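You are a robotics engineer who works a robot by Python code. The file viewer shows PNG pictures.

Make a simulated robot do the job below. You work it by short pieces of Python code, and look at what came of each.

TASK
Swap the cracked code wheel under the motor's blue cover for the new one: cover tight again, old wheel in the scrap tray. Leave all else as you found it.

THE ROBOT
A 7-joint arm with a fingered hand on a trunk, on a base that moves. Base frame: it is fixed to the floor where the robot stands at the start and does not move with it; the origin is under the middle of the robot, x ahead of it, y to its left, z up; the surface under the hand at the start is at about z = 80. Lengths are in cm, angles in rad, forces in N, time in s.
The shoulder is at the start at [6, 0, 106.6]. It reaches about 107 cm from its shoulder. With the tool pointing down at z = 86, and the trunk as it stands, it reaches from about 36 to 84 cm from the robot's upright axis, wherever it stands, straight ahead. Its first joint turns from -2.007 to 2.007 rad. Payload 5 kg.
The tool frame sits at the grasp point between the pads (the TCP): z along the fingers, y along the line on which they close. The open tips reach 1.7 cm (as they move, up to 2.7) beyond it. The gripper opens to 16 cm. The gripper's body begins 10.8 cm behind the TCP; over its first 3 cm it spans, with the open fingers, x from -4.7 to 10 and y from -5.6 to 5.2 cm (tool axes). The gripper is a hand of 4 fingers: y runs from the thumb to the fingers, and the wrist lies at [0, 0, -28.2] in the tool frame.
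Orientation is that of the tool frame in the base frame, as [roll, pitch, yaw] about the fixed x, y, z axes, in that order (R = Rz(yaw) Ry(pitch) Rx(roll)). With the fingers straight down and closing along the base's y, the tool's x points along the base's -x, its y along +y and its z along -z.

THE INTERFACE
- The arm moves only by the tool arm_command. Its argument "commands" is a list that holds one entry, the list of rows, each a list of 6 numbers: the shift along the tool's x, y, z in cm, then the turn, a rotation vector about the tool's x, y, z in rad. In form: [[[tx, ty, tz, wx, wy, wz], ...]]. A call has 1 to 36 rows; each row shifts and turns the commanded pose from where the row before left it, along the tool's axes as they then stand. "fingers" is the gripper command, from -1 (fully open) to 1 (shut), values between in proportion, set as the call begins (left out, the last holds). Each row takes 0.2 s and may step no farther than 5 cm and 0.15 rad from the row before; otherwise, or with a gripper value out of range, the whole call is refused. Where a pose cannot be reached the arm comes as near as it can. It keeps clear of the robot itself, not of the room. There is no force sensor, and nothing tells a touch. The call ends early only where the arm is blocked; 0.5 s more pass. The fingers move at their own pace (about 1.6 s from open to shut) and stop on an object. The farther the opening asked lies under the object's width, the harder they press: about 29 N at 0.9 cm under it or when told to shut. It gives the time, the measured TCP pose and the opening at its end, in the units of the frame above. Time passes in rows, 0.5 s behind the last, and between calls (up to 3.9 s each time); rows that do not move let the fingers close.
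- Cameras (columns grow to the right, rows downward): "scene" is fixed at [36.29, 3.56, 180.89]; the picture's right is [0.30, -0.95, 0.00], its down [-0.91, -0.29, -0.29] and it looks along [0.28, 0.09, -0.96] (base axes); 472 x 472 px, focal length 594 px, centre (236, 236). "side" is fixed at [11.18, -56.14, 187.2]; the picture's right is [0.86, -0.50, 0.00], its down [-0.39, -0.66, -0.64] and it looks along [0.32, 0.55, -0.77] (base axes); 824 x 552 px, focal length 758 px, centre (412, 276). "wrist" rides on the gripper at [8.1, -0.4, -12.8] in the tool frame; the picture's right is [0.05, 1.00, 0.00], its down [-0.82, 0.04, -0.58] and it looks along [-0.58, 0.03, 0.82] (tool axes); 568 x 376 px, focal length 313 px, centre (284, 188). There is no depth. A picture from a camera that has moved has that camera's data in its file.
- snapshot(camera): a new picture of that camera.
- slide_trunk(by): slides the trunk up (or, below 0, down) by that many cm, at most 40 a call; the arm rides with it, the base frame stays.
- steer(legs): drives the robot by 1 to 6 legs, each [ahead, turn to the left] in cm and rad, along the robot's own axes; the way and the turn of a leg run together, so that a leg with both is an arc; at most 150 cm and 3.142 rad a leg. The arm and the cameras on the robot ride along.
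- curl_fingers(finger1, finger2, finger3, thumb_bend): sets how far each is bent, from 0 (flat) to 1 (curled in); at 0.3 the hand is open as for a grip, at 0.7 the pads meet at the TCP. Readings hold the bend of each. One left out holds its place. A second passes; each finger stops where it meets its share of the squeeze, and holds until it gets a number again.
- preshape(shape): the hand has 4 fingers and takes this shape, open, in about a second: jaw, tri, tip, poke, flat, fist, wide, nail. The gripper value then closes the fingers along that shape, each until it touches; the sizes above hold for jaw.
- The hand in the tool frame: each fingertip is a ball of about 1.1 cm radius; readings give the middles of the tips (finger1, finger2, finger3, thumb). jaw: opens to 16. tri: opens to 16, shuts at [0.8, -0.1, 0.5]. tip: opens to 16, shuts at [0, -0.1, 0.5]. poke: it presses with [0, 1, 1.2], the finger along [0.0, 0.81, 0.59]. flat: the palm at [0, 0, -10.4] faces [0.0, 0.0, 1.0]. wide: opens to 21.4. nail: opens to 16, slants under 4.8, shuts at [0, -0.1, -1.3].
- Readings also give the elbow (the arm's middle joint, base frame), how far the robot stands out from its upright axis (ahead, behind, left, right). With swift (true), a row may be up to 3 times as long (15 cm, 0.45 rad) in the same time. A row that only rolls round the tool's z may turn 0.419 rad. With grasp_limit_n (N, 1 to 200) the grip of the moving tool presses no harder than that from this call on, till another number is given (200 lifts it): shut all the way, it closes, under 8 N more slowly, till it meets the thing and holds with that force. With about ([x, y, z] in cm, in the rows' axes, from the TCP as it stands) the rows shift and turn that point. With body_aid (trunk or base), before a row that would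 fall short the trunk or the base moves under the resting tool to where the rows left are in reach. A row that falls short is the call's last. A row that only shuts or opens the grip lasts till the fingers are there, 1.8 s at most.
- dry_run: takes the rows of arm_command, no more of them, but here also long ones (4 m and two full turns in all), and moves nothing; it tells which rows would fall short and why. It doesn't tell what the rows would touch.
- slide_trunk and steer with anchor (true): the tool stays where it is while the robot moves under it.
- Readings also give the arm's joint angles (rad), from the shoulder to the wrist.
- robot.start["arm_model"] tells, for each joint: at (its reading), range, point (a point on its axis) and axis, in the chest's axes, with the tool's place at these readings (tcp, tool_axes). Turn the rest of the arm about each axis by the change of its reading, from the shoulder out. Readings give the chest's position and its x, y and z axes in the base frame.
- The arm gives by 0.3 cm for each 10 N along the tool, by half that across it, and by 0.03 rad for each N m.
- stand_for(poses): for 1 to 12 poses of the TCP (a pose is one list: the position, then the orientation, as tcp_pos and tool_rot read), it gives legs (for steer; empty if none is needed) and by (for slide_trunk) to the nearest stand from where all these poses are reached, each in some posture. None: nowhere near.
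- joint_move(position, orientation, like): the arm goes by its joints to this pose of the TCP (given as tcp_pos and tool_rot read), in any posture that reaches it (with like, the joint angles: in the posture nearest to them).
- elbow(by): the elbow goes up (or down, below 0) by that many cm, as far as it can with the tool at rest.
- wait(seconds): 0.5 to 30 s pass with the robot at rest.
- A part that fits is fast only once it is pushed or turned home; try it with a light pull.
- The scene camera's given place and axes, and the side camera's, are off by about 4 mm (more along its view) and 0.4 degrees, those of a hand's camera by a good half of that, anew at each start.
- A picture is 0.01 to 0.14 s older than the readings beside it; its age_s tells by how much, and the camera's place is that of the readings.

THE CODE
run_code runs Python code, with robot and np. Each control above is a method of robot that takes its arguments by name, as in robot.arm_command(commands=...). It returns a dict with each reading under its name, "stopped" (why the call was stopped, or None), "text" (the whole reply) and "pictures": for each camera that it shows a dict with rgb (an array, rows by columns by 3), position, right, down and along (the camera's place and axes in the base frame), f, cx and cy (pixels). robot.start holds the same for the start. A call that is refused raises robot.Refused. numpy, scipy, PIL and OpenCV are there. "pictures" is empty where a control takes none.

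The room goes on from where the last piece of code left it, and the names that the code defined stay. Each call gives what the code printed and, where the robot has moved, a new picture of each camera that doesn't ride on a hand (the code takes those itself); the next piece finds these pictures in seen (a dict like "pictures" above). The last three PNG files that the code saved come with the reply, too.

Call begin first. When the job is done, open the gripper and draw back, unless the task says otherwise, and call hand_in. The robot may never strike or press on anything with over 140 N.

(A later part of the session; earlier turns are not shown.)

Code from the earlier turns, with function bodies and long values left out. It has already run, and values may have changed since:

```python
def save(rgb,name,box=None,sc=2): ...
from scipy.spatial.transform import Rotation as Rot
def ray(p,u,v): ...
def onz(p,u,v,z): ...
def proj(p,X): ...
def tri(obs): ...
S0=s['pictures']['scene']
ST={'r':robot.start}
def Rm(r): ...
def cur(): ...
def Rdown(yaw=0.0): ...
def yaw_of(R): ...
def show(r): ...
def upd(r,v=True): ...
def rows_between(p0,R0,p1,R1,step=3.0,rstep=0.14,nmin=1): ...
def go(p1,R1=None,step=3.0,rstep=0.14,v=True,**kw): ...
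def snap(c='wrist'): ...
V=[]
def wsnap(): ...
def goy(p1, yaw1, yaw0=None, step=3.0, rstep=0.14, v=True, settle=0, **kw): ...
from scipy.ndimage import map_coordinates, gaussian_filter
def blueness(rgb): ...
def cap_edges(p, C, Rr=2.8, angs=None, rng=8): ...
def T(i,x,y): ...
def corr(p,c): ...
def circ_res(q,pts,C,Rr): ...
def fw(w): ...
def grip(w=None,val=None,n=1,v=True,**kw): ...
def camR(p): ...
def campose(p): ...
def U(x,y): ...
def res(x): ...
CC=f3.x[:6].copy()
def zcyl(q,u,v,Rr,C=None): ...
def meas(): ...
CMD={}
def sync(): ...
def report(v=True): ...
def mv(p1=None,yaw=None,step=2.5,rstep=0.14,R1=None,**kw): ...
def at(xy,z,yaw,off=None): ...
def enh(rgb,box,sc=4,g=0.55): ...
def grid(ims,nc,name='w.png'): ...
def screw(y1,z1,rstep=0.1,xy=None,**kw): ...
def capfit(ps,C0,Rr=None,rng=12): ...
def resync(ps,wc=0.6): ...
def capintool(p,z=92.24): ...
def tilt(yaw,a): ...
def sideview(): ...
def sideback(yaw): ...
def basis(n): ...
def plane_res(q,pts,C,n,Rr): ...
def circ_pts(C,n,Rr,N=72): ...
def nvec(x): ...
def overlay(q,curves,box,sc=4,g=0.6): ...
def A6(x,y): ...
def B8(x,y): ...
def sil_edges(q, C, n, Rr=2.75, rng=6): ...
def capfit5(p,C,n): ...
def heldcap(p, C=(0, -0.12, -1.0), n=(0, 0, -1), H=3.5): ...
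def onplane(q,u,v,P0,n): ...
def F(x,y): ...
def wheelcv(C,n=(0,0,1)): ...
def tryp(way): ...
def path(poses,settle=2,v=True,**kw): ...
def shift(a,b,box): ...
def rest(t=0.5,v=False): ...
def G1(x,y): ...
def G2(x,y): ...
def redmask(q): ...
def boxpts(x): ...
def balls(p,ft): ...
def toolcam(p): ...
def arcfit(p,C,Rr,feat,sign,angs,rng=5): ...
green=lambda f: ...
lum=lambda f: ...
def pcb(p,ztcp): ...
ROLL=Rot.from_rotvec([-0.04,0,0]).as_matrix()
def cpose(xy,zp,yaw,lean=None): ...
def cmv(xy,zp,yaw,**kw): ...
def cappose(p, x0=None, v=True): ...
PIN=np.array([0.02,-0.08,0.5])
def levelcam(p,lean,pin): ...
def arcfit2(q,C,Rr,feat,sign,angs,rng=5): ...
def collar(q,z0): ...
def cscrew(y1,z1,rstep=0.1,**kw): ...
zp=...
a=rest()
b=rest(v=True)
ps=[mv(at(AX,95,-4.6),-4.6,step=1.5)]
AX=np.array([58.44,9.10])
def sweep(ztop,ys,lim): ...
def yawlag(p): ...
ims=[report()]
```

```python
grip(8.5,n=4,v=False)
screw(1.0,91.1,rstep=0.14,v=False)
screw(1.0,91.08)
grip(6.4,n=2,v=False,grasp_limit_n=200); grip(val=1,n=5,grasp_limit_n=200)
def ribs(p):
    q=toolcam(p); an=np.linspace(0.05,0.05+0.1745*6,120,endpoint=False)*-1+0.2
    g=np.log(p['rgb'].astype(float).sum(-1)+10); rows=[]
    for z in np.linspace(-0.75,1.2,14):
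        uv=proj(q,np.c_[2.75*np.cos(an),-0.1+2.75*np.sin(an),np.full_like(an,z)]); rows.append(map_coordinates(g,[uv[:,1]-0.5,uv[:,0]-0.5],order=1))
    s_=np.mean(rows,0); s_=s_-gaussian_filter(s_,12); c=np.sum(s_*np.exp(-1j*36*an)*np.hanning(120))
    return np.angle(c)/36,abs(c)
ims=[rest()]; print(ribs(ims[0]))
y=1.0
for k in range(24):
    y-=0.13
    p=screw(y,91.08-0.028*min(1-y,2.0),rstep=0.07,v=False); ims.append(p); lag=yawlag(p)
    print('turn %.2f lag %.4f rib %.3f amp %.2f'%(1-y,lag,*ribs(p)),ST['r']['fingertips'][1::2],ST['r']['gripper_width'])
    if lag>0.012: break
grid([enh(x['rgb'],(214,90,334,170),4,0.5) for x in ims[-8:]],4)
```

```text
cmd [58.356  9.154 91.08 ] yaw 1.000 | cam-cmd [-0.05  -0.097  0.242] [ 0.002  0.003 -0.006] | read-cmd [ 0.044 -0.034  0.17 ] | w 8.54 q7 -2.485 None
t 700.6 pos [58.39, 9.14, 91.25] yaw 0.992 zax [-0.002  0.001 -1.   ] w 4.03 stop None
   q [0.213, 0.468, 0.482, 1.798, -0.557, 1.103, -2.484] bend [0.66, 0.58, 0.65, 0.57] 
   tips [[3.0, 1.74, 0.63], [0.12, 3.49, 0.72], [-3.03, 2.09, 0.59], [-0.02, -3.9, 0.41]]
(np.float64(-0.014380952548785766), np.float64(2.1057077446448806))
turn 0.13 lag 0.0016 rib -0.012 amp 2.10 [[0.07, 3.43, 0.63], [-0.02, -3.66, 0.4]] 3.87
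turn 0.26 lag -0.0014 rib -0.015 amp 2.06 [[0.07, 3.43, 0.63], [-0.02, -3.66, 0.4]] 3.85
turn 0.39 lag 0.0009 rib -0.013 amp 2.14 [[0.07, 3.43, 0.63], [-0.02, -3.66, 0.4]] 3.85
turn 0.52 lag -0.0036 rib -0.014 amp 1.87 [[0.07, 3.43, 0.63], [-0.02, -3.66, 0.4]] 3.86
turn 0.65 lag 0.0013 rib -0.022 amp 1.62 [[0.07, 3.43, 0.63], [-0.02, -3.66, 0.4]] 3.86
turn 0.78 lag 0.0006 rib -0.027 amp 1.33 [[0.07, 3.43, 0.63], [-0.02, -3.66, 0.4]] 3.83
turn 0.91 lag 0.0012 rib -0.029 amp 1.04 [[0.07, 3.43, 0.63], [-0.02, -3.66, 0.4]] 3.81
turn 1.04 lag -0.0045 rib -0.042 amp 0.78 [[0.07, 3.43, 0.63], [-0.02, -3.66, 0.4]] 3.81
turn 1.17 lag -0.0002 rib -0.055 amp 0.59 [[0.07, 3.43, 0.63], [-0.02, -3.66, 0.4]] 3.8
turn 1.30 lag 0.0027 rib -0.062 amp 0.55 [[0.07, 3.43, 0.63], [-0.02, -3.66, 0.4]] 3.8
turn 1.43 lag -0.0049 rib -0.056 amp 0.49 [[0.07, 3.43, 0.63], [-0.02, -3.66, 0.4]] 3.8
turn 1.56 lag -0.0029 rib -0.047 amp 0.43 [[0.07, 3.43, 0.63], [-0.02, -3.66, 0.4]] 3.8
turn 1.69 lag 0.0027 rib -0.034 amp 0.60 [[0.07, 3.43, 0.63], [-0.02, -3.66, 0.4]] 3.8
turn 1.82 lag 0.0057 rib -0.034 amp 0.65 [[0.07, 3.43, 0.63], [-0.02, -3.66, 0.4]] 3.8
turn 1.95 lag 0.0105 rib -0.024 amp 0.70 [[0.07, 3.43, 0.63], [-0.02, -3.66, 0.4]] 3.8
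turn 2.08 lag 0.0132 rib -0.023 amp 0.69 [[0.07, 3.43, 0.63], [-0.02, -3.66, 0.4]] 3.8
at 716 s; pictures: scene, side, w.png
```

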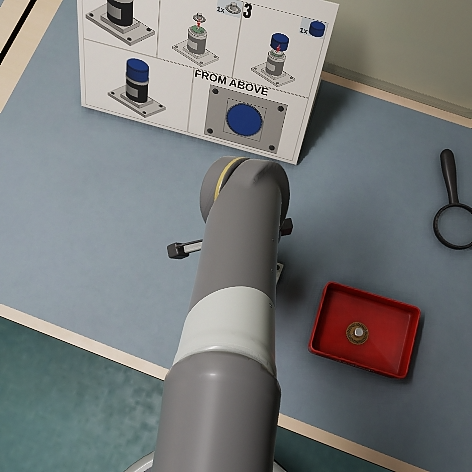

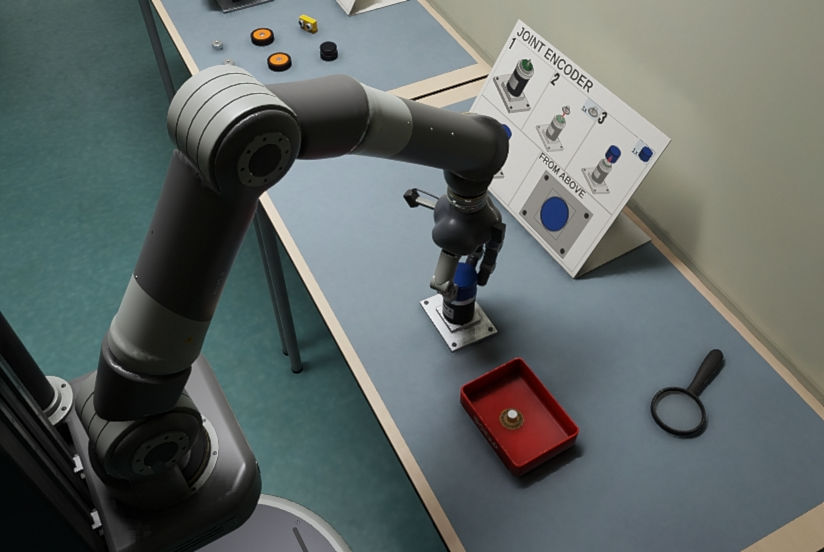

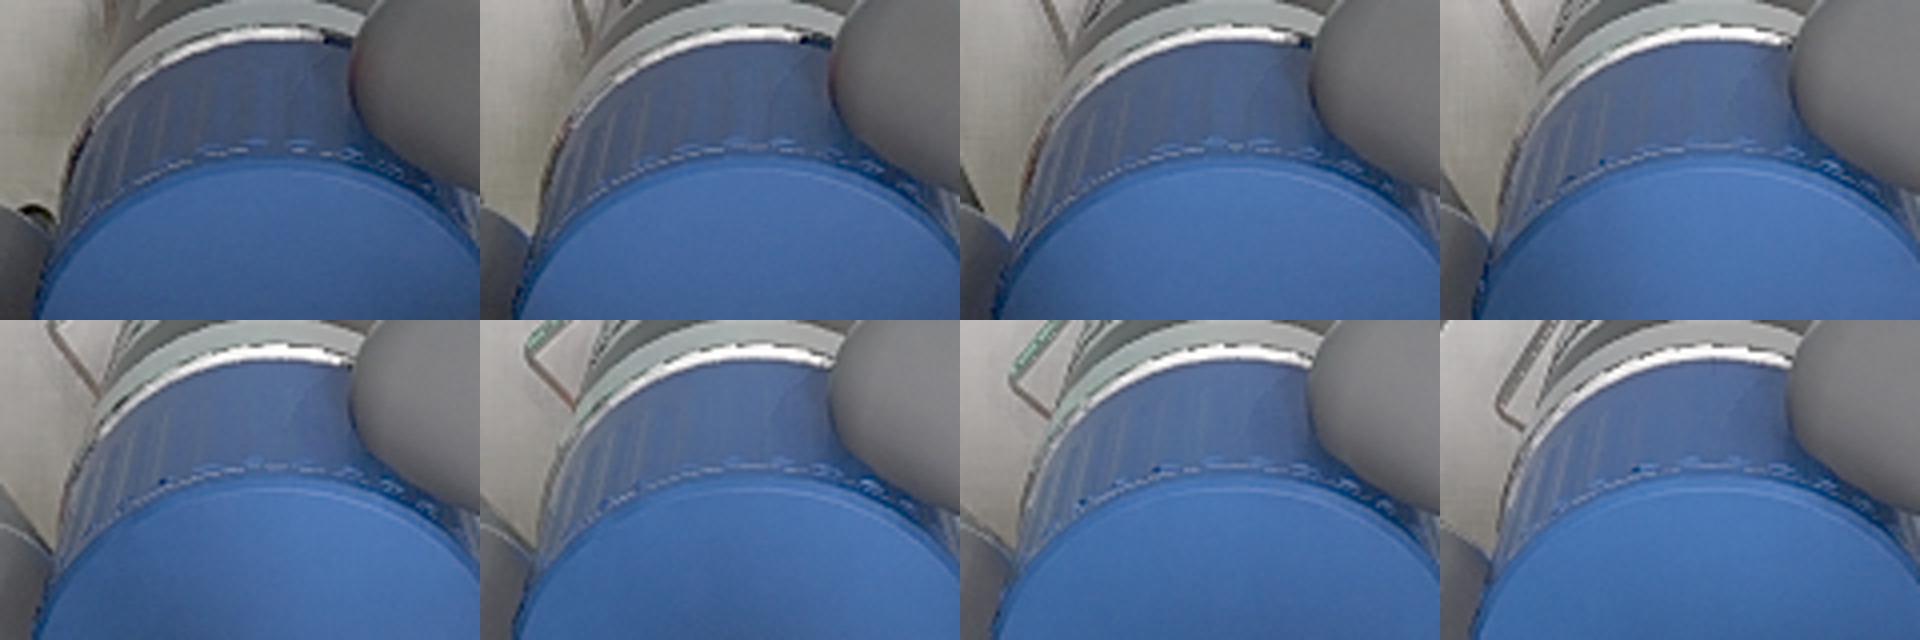

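```python
ims=[rest()]; r0=ribs(ims[0])[0]; print(r0,yawlag(ims[0]))
for k in range(10):
    y-=0.04
    screw(y,91.025,rstep=0.04,v=False); p=rest(); ims.append(p); lag=yawlag(p); rb=ribs(p)
    print('turn %.2f lag %.4f rib %.3f amp %.2f'%(1-y,lag,*rb),ST['r']['fingertips'],ST['r']['joint angles'][6])
    if lag>0.028 or abs(rb[0]-r0)>0.045: break
grid([enh(x['rgb'],(214,90,334,170),4,0.5) for x in ims[-8:]],4)
```

```text
-0.020673939900976424 0.013297696914744918
turn 2.12 lag 0.0071 rib -0.019 amp 1.00 [[3.03, 1.7, 0.64], [0.07, 3.43, 0.63], [-2.97, 1.85, 0.68], [-0.02, -3.66, 0.4]] -0.546
turn 2.16 lag 0.0160 rib -0.010 amp 0.75 [[3.03, 1.7, 0.64], [0.07, 3.43, 0.63], [-2.97, 1.85, 0.68], [-0.02, -3.66, 0.4]] -0.515
turn 2.20 lag 0.0247 rib 0.020 amp 1.17 [[3.03, 1.5, 0.6], [0.07, 3.43, 0.63], [-2.97, 1.85, 0.68], [-0.02, -3.66, 0.4]] -0.489
turn 2.24 lag 0.0269 rib 0.061 amp 1.23 [[3.01, 1.3, 0.64], [0.07, 3.43, 0.63], [-2.97, 1.85, 0.68], [-0.02, -3.66, 0.4]] -0.452
at 722 s; pictures: scene, side, w.png
```

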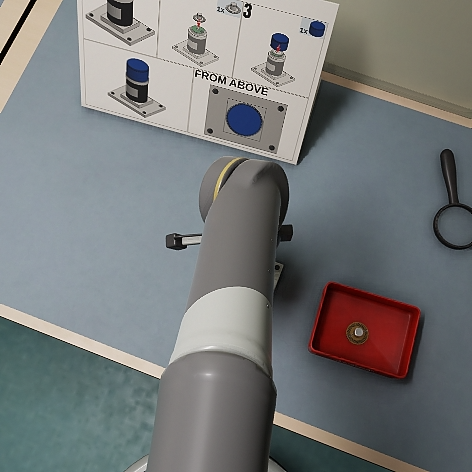

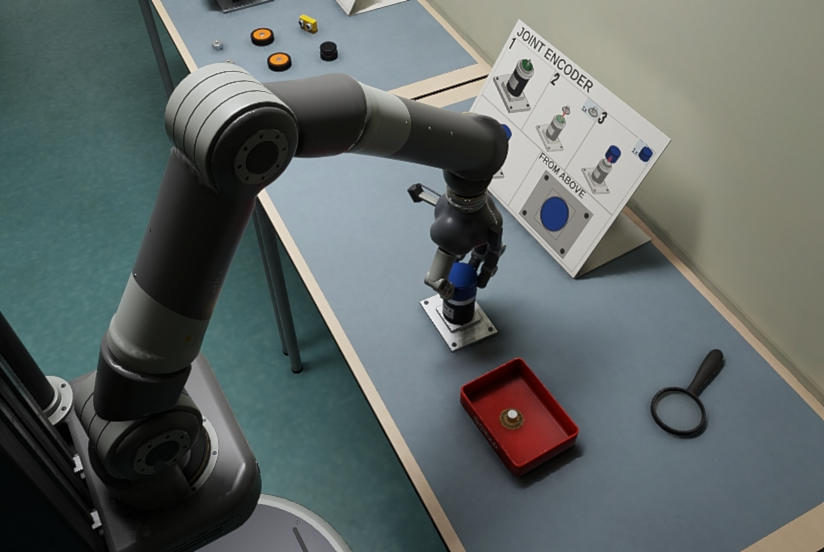

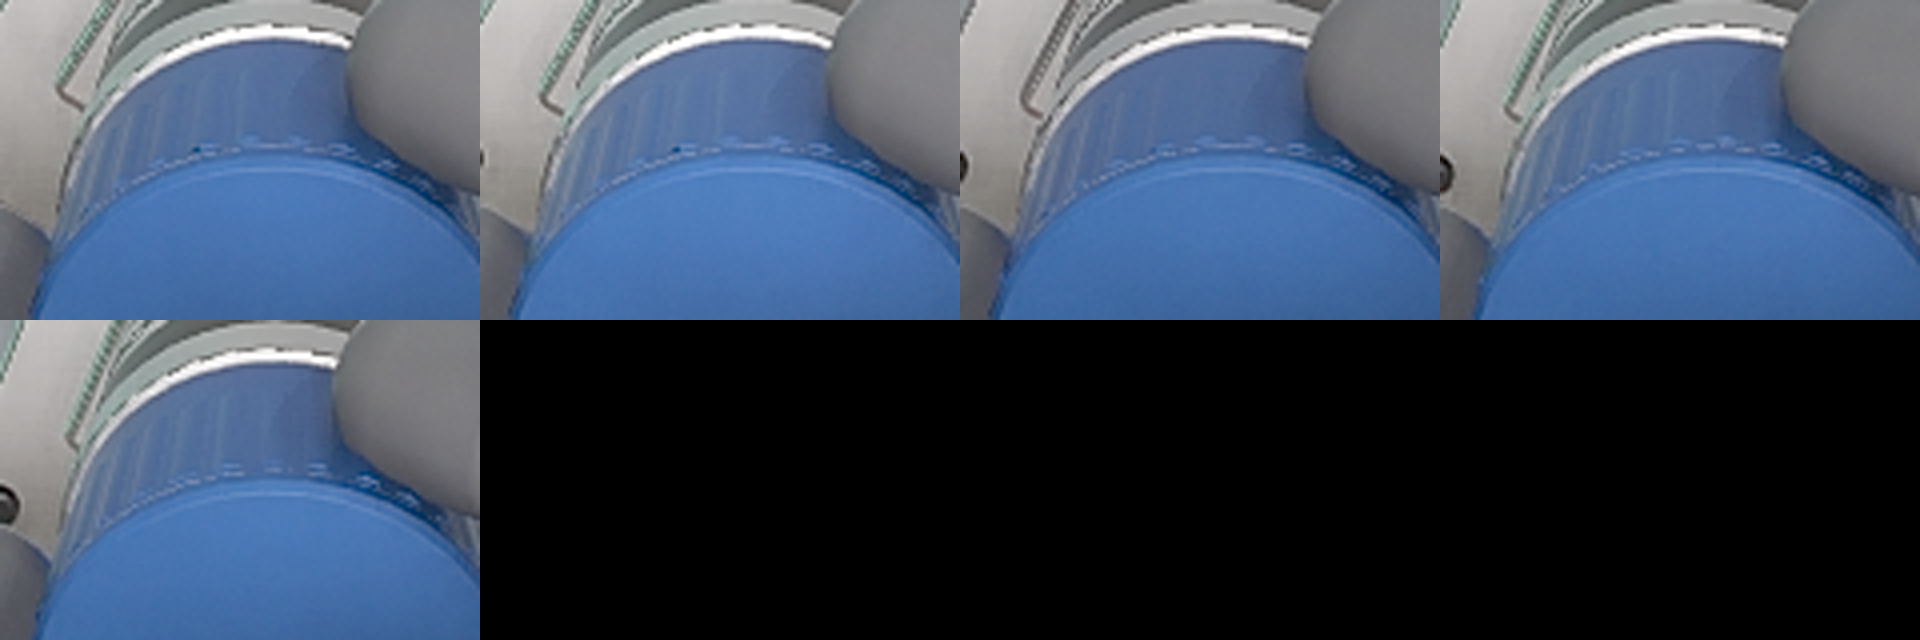

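```python
a=rest()
grip(8.5,n=5); b=rest(v=True); print(ribs(a),ribs(b))
grip(12,n=2,v=False)
pe=sideview(); pe=rest()
grid([enh(x['rgb'],(230,80,340,220),7) for x in (V[10],pe)],2,'a.png')
for x in (V[10],pe):
    q=corr(x,CC); print(capfit([x],np.r_[AX,92.05]))
print('collar shift',shift(V[10],pe,(255,103,315,122)),'top shift',shift(V[10],pe,(250,165,320,185)))
```

```text
t 725.0 pos [58.65, 9.16, 91.23] yaw -1.244 zax [-0.005  0.004 -1.   ] w 8.65 stop None
   q [-0.129, 0.433, 0.051, 1.791, -0.312, 1.077, -0.431] bend [0.49, 0.49, 0.49, 0.48] 
   tips [[2.92, 5.28, 0.76], [0.02, 5.35, 0.67], [-3.02, 5.3, 0.62], [-0.01, -5.57, 0.4]]
cmd [58.535  9.132 91.025] yaw -1.240 | cam-cmd [ 0.062 -0.149  0.221] [ 0.     0.002 -0.001] | read-cmd [0.115 0.028 0.205] | w 8.65 q7 -0.431 None
(np.float64(0.06011196196971821), np.float64(0.9499173248524944)) (np.float64(-0.07068534712153324), np.float64(0.9095527791548121))
cmd [58.4 16.  94. ] yaw -1.570 | cam-cmd [-0.034 -0.13   0.336] [ 0.     0.005 -0.004] | read-cmd [ 0.1  -0.03  0.24] | w 16.0 q7 0.222 None
(array([58.561,  8.424, 91.812]), np.float64(0.18171645460530328))
(array([58.38 ,  8.228, 91.815]), np.float64(0.2874148038764977))
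collar shift [-1.143 -5.355] top shift [-1.993 -5.983]
at 732 s; pictures: scene, side, a.png
```

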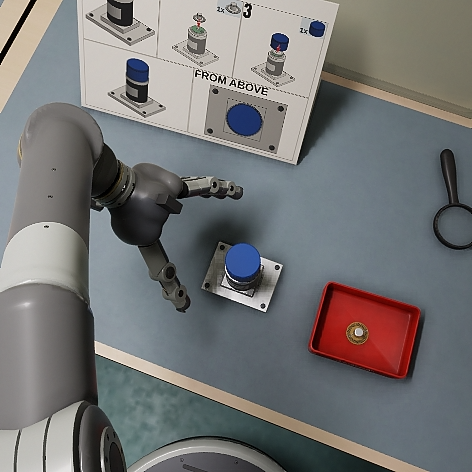

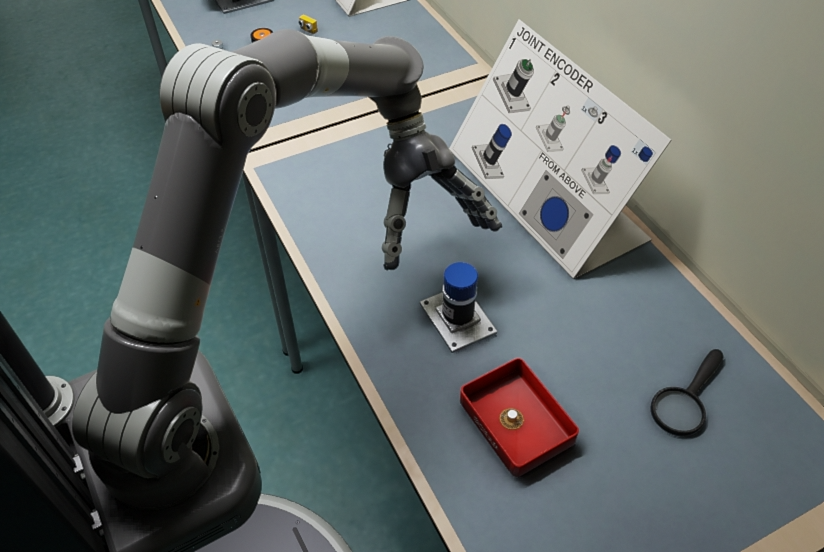

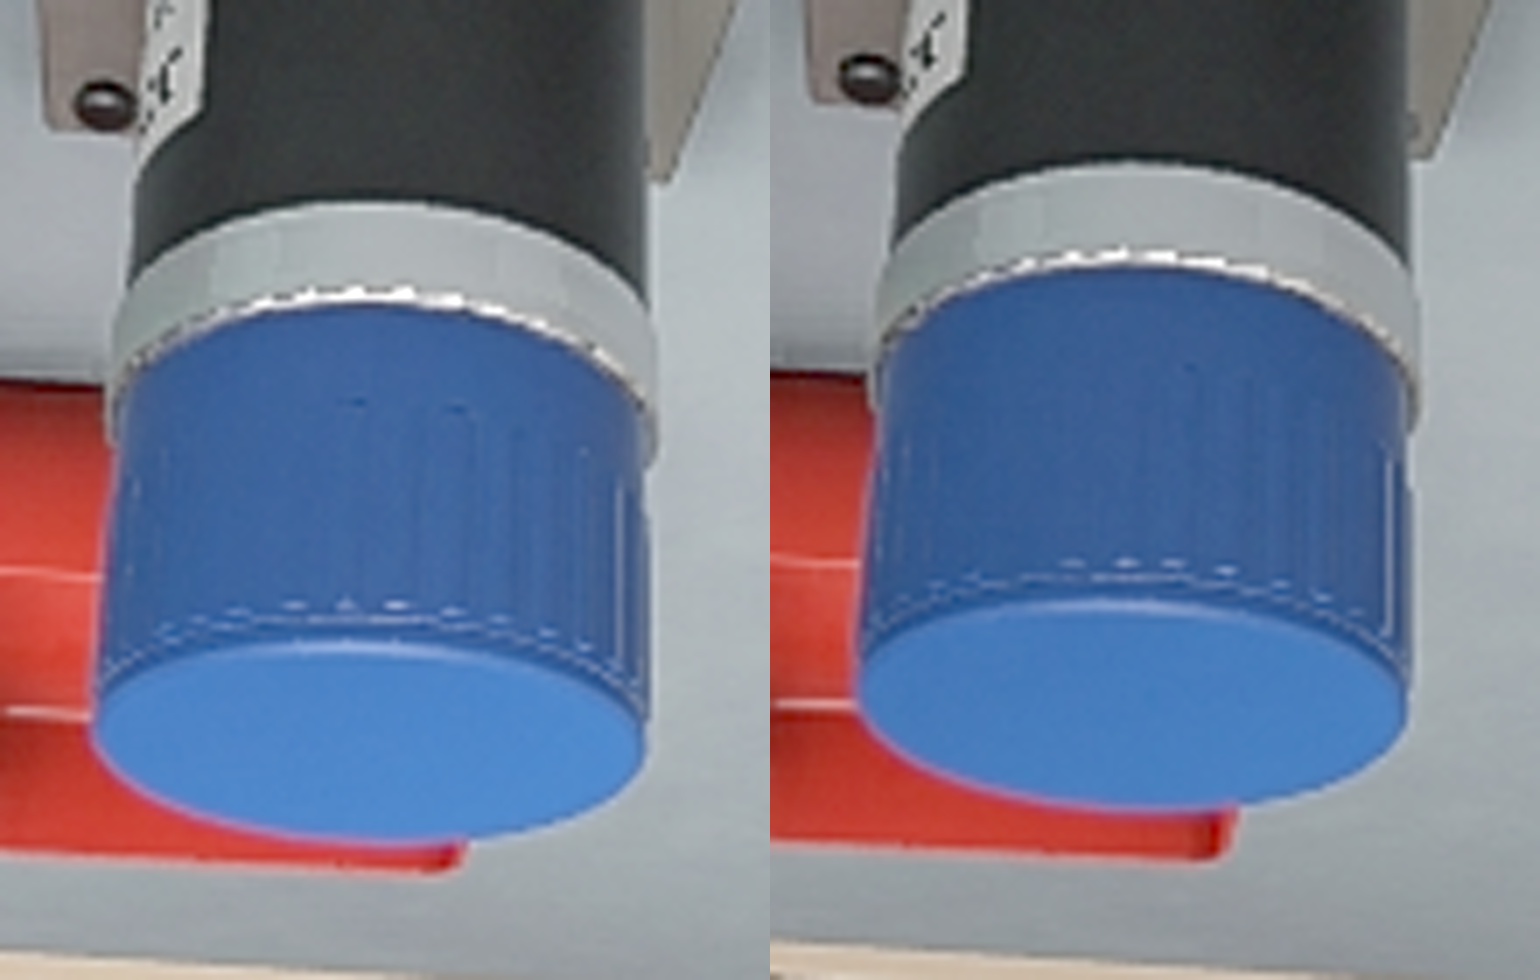

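```python
mv([58.4,20,104],-1.57,v=False)
mv([49.7,29.6,108],0,v=False); rest(t=2,v=True)
s1=snap('scene'); d1=snap('side')
grid([enh(S0['rgb'],(60,0,472,412),2,1),enh(s1['rgb'],(60,0,472,412),2,1)],2,'a.png')
print('tray shift px',shift(S0,s1,(312,275,345,300)),shift(S0,s1,(385,355,415,385)),'motor',shift(S0,s1,(198,236,288,316)),'magnifier',shift(S0,s1,(430,150,458,250)),'card',shift(S0,s1,(190,60,310,165)))
print(ST['r']['text'])
```

```text
cmd [ 49.7  29.6 108. ] yaw 0.000 | cam-cmd [ 0.231 -0.18   0.245] [ 0.    -0.    -0.002] | read-cmd [0.07 0.02 0.22] | w 16.0 q7 -1.358 None
tray shift px [2.017 0.473] [ 2.553 -0.194] motor [-0.003  0.002] magnifier [-0.011  0.006] card [ 0.002 -0.   ]
t: 739.0
tcp_pos: [49.77, 29.62, 108.22]
tool_rot: [-3.141, 0.0, 3.139]
gripper_width: 16.0
shape: jaw
bend: [0.3, 0.3, 0.3, 0.28]
fingertips: [[2.99, 9.16, 0.72], [0.0, 8.96, 0.71], [-3.01, 9.13, 0.56], [-0.03, -9.25, 0.51]]
joint angles: [-0.318, 0.276, 0.339, 1.574, -0.552, 1.555, -1.358]
elbow: [19.18, 5.44, 142.86]
trunk travel left (down, up): [-67.5, 31.5]
robot x, y, heading: [0.16, -0.08, 0.001]
stands out: [55.2, 30.2, 39.9, 34.5]
chest position: [0.04, 0.2, 106.6]
chest axes: [[1.0, 0.0, -0.0001], [0.0, 1.0, -0.0002], [0.0001, 0.0002, 1.0]]
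at 739 s; pictures: scene, side, a.png
```

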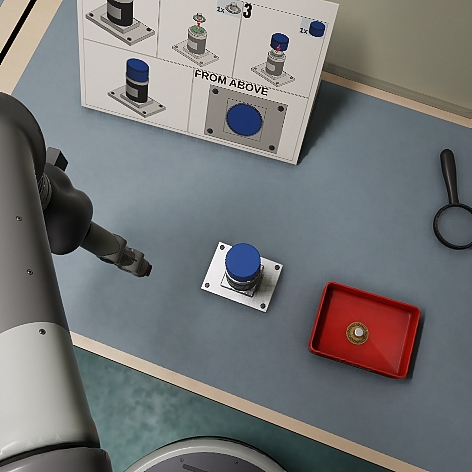

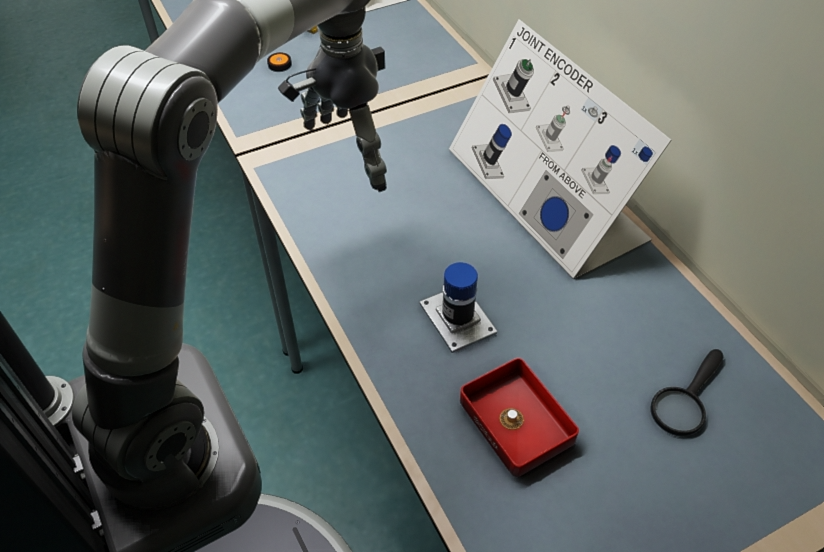

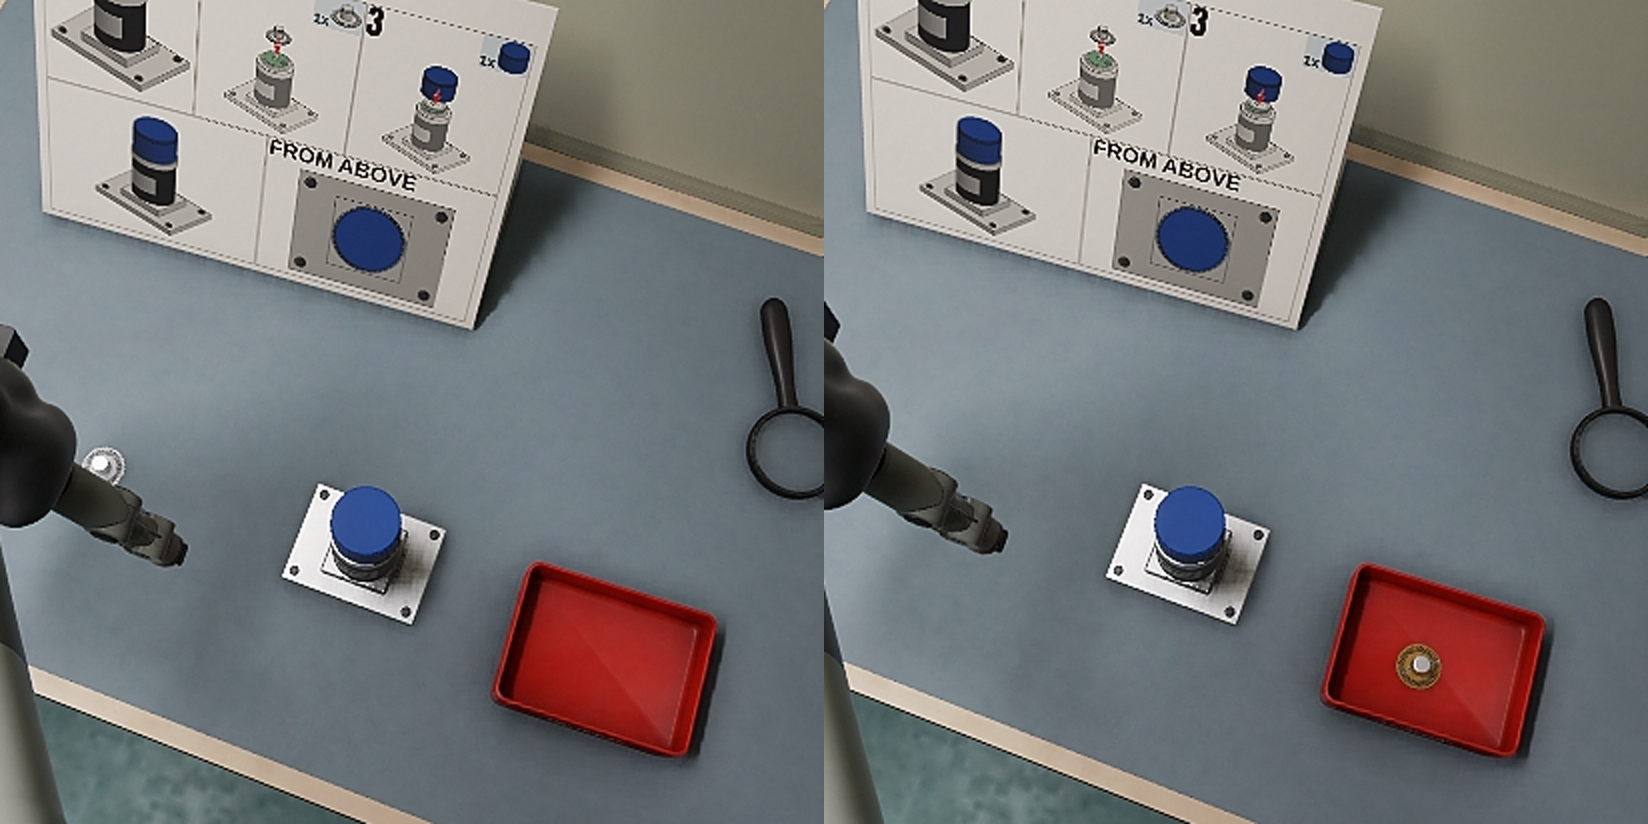

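Request:
hand_in()

```text
Handed in.
```

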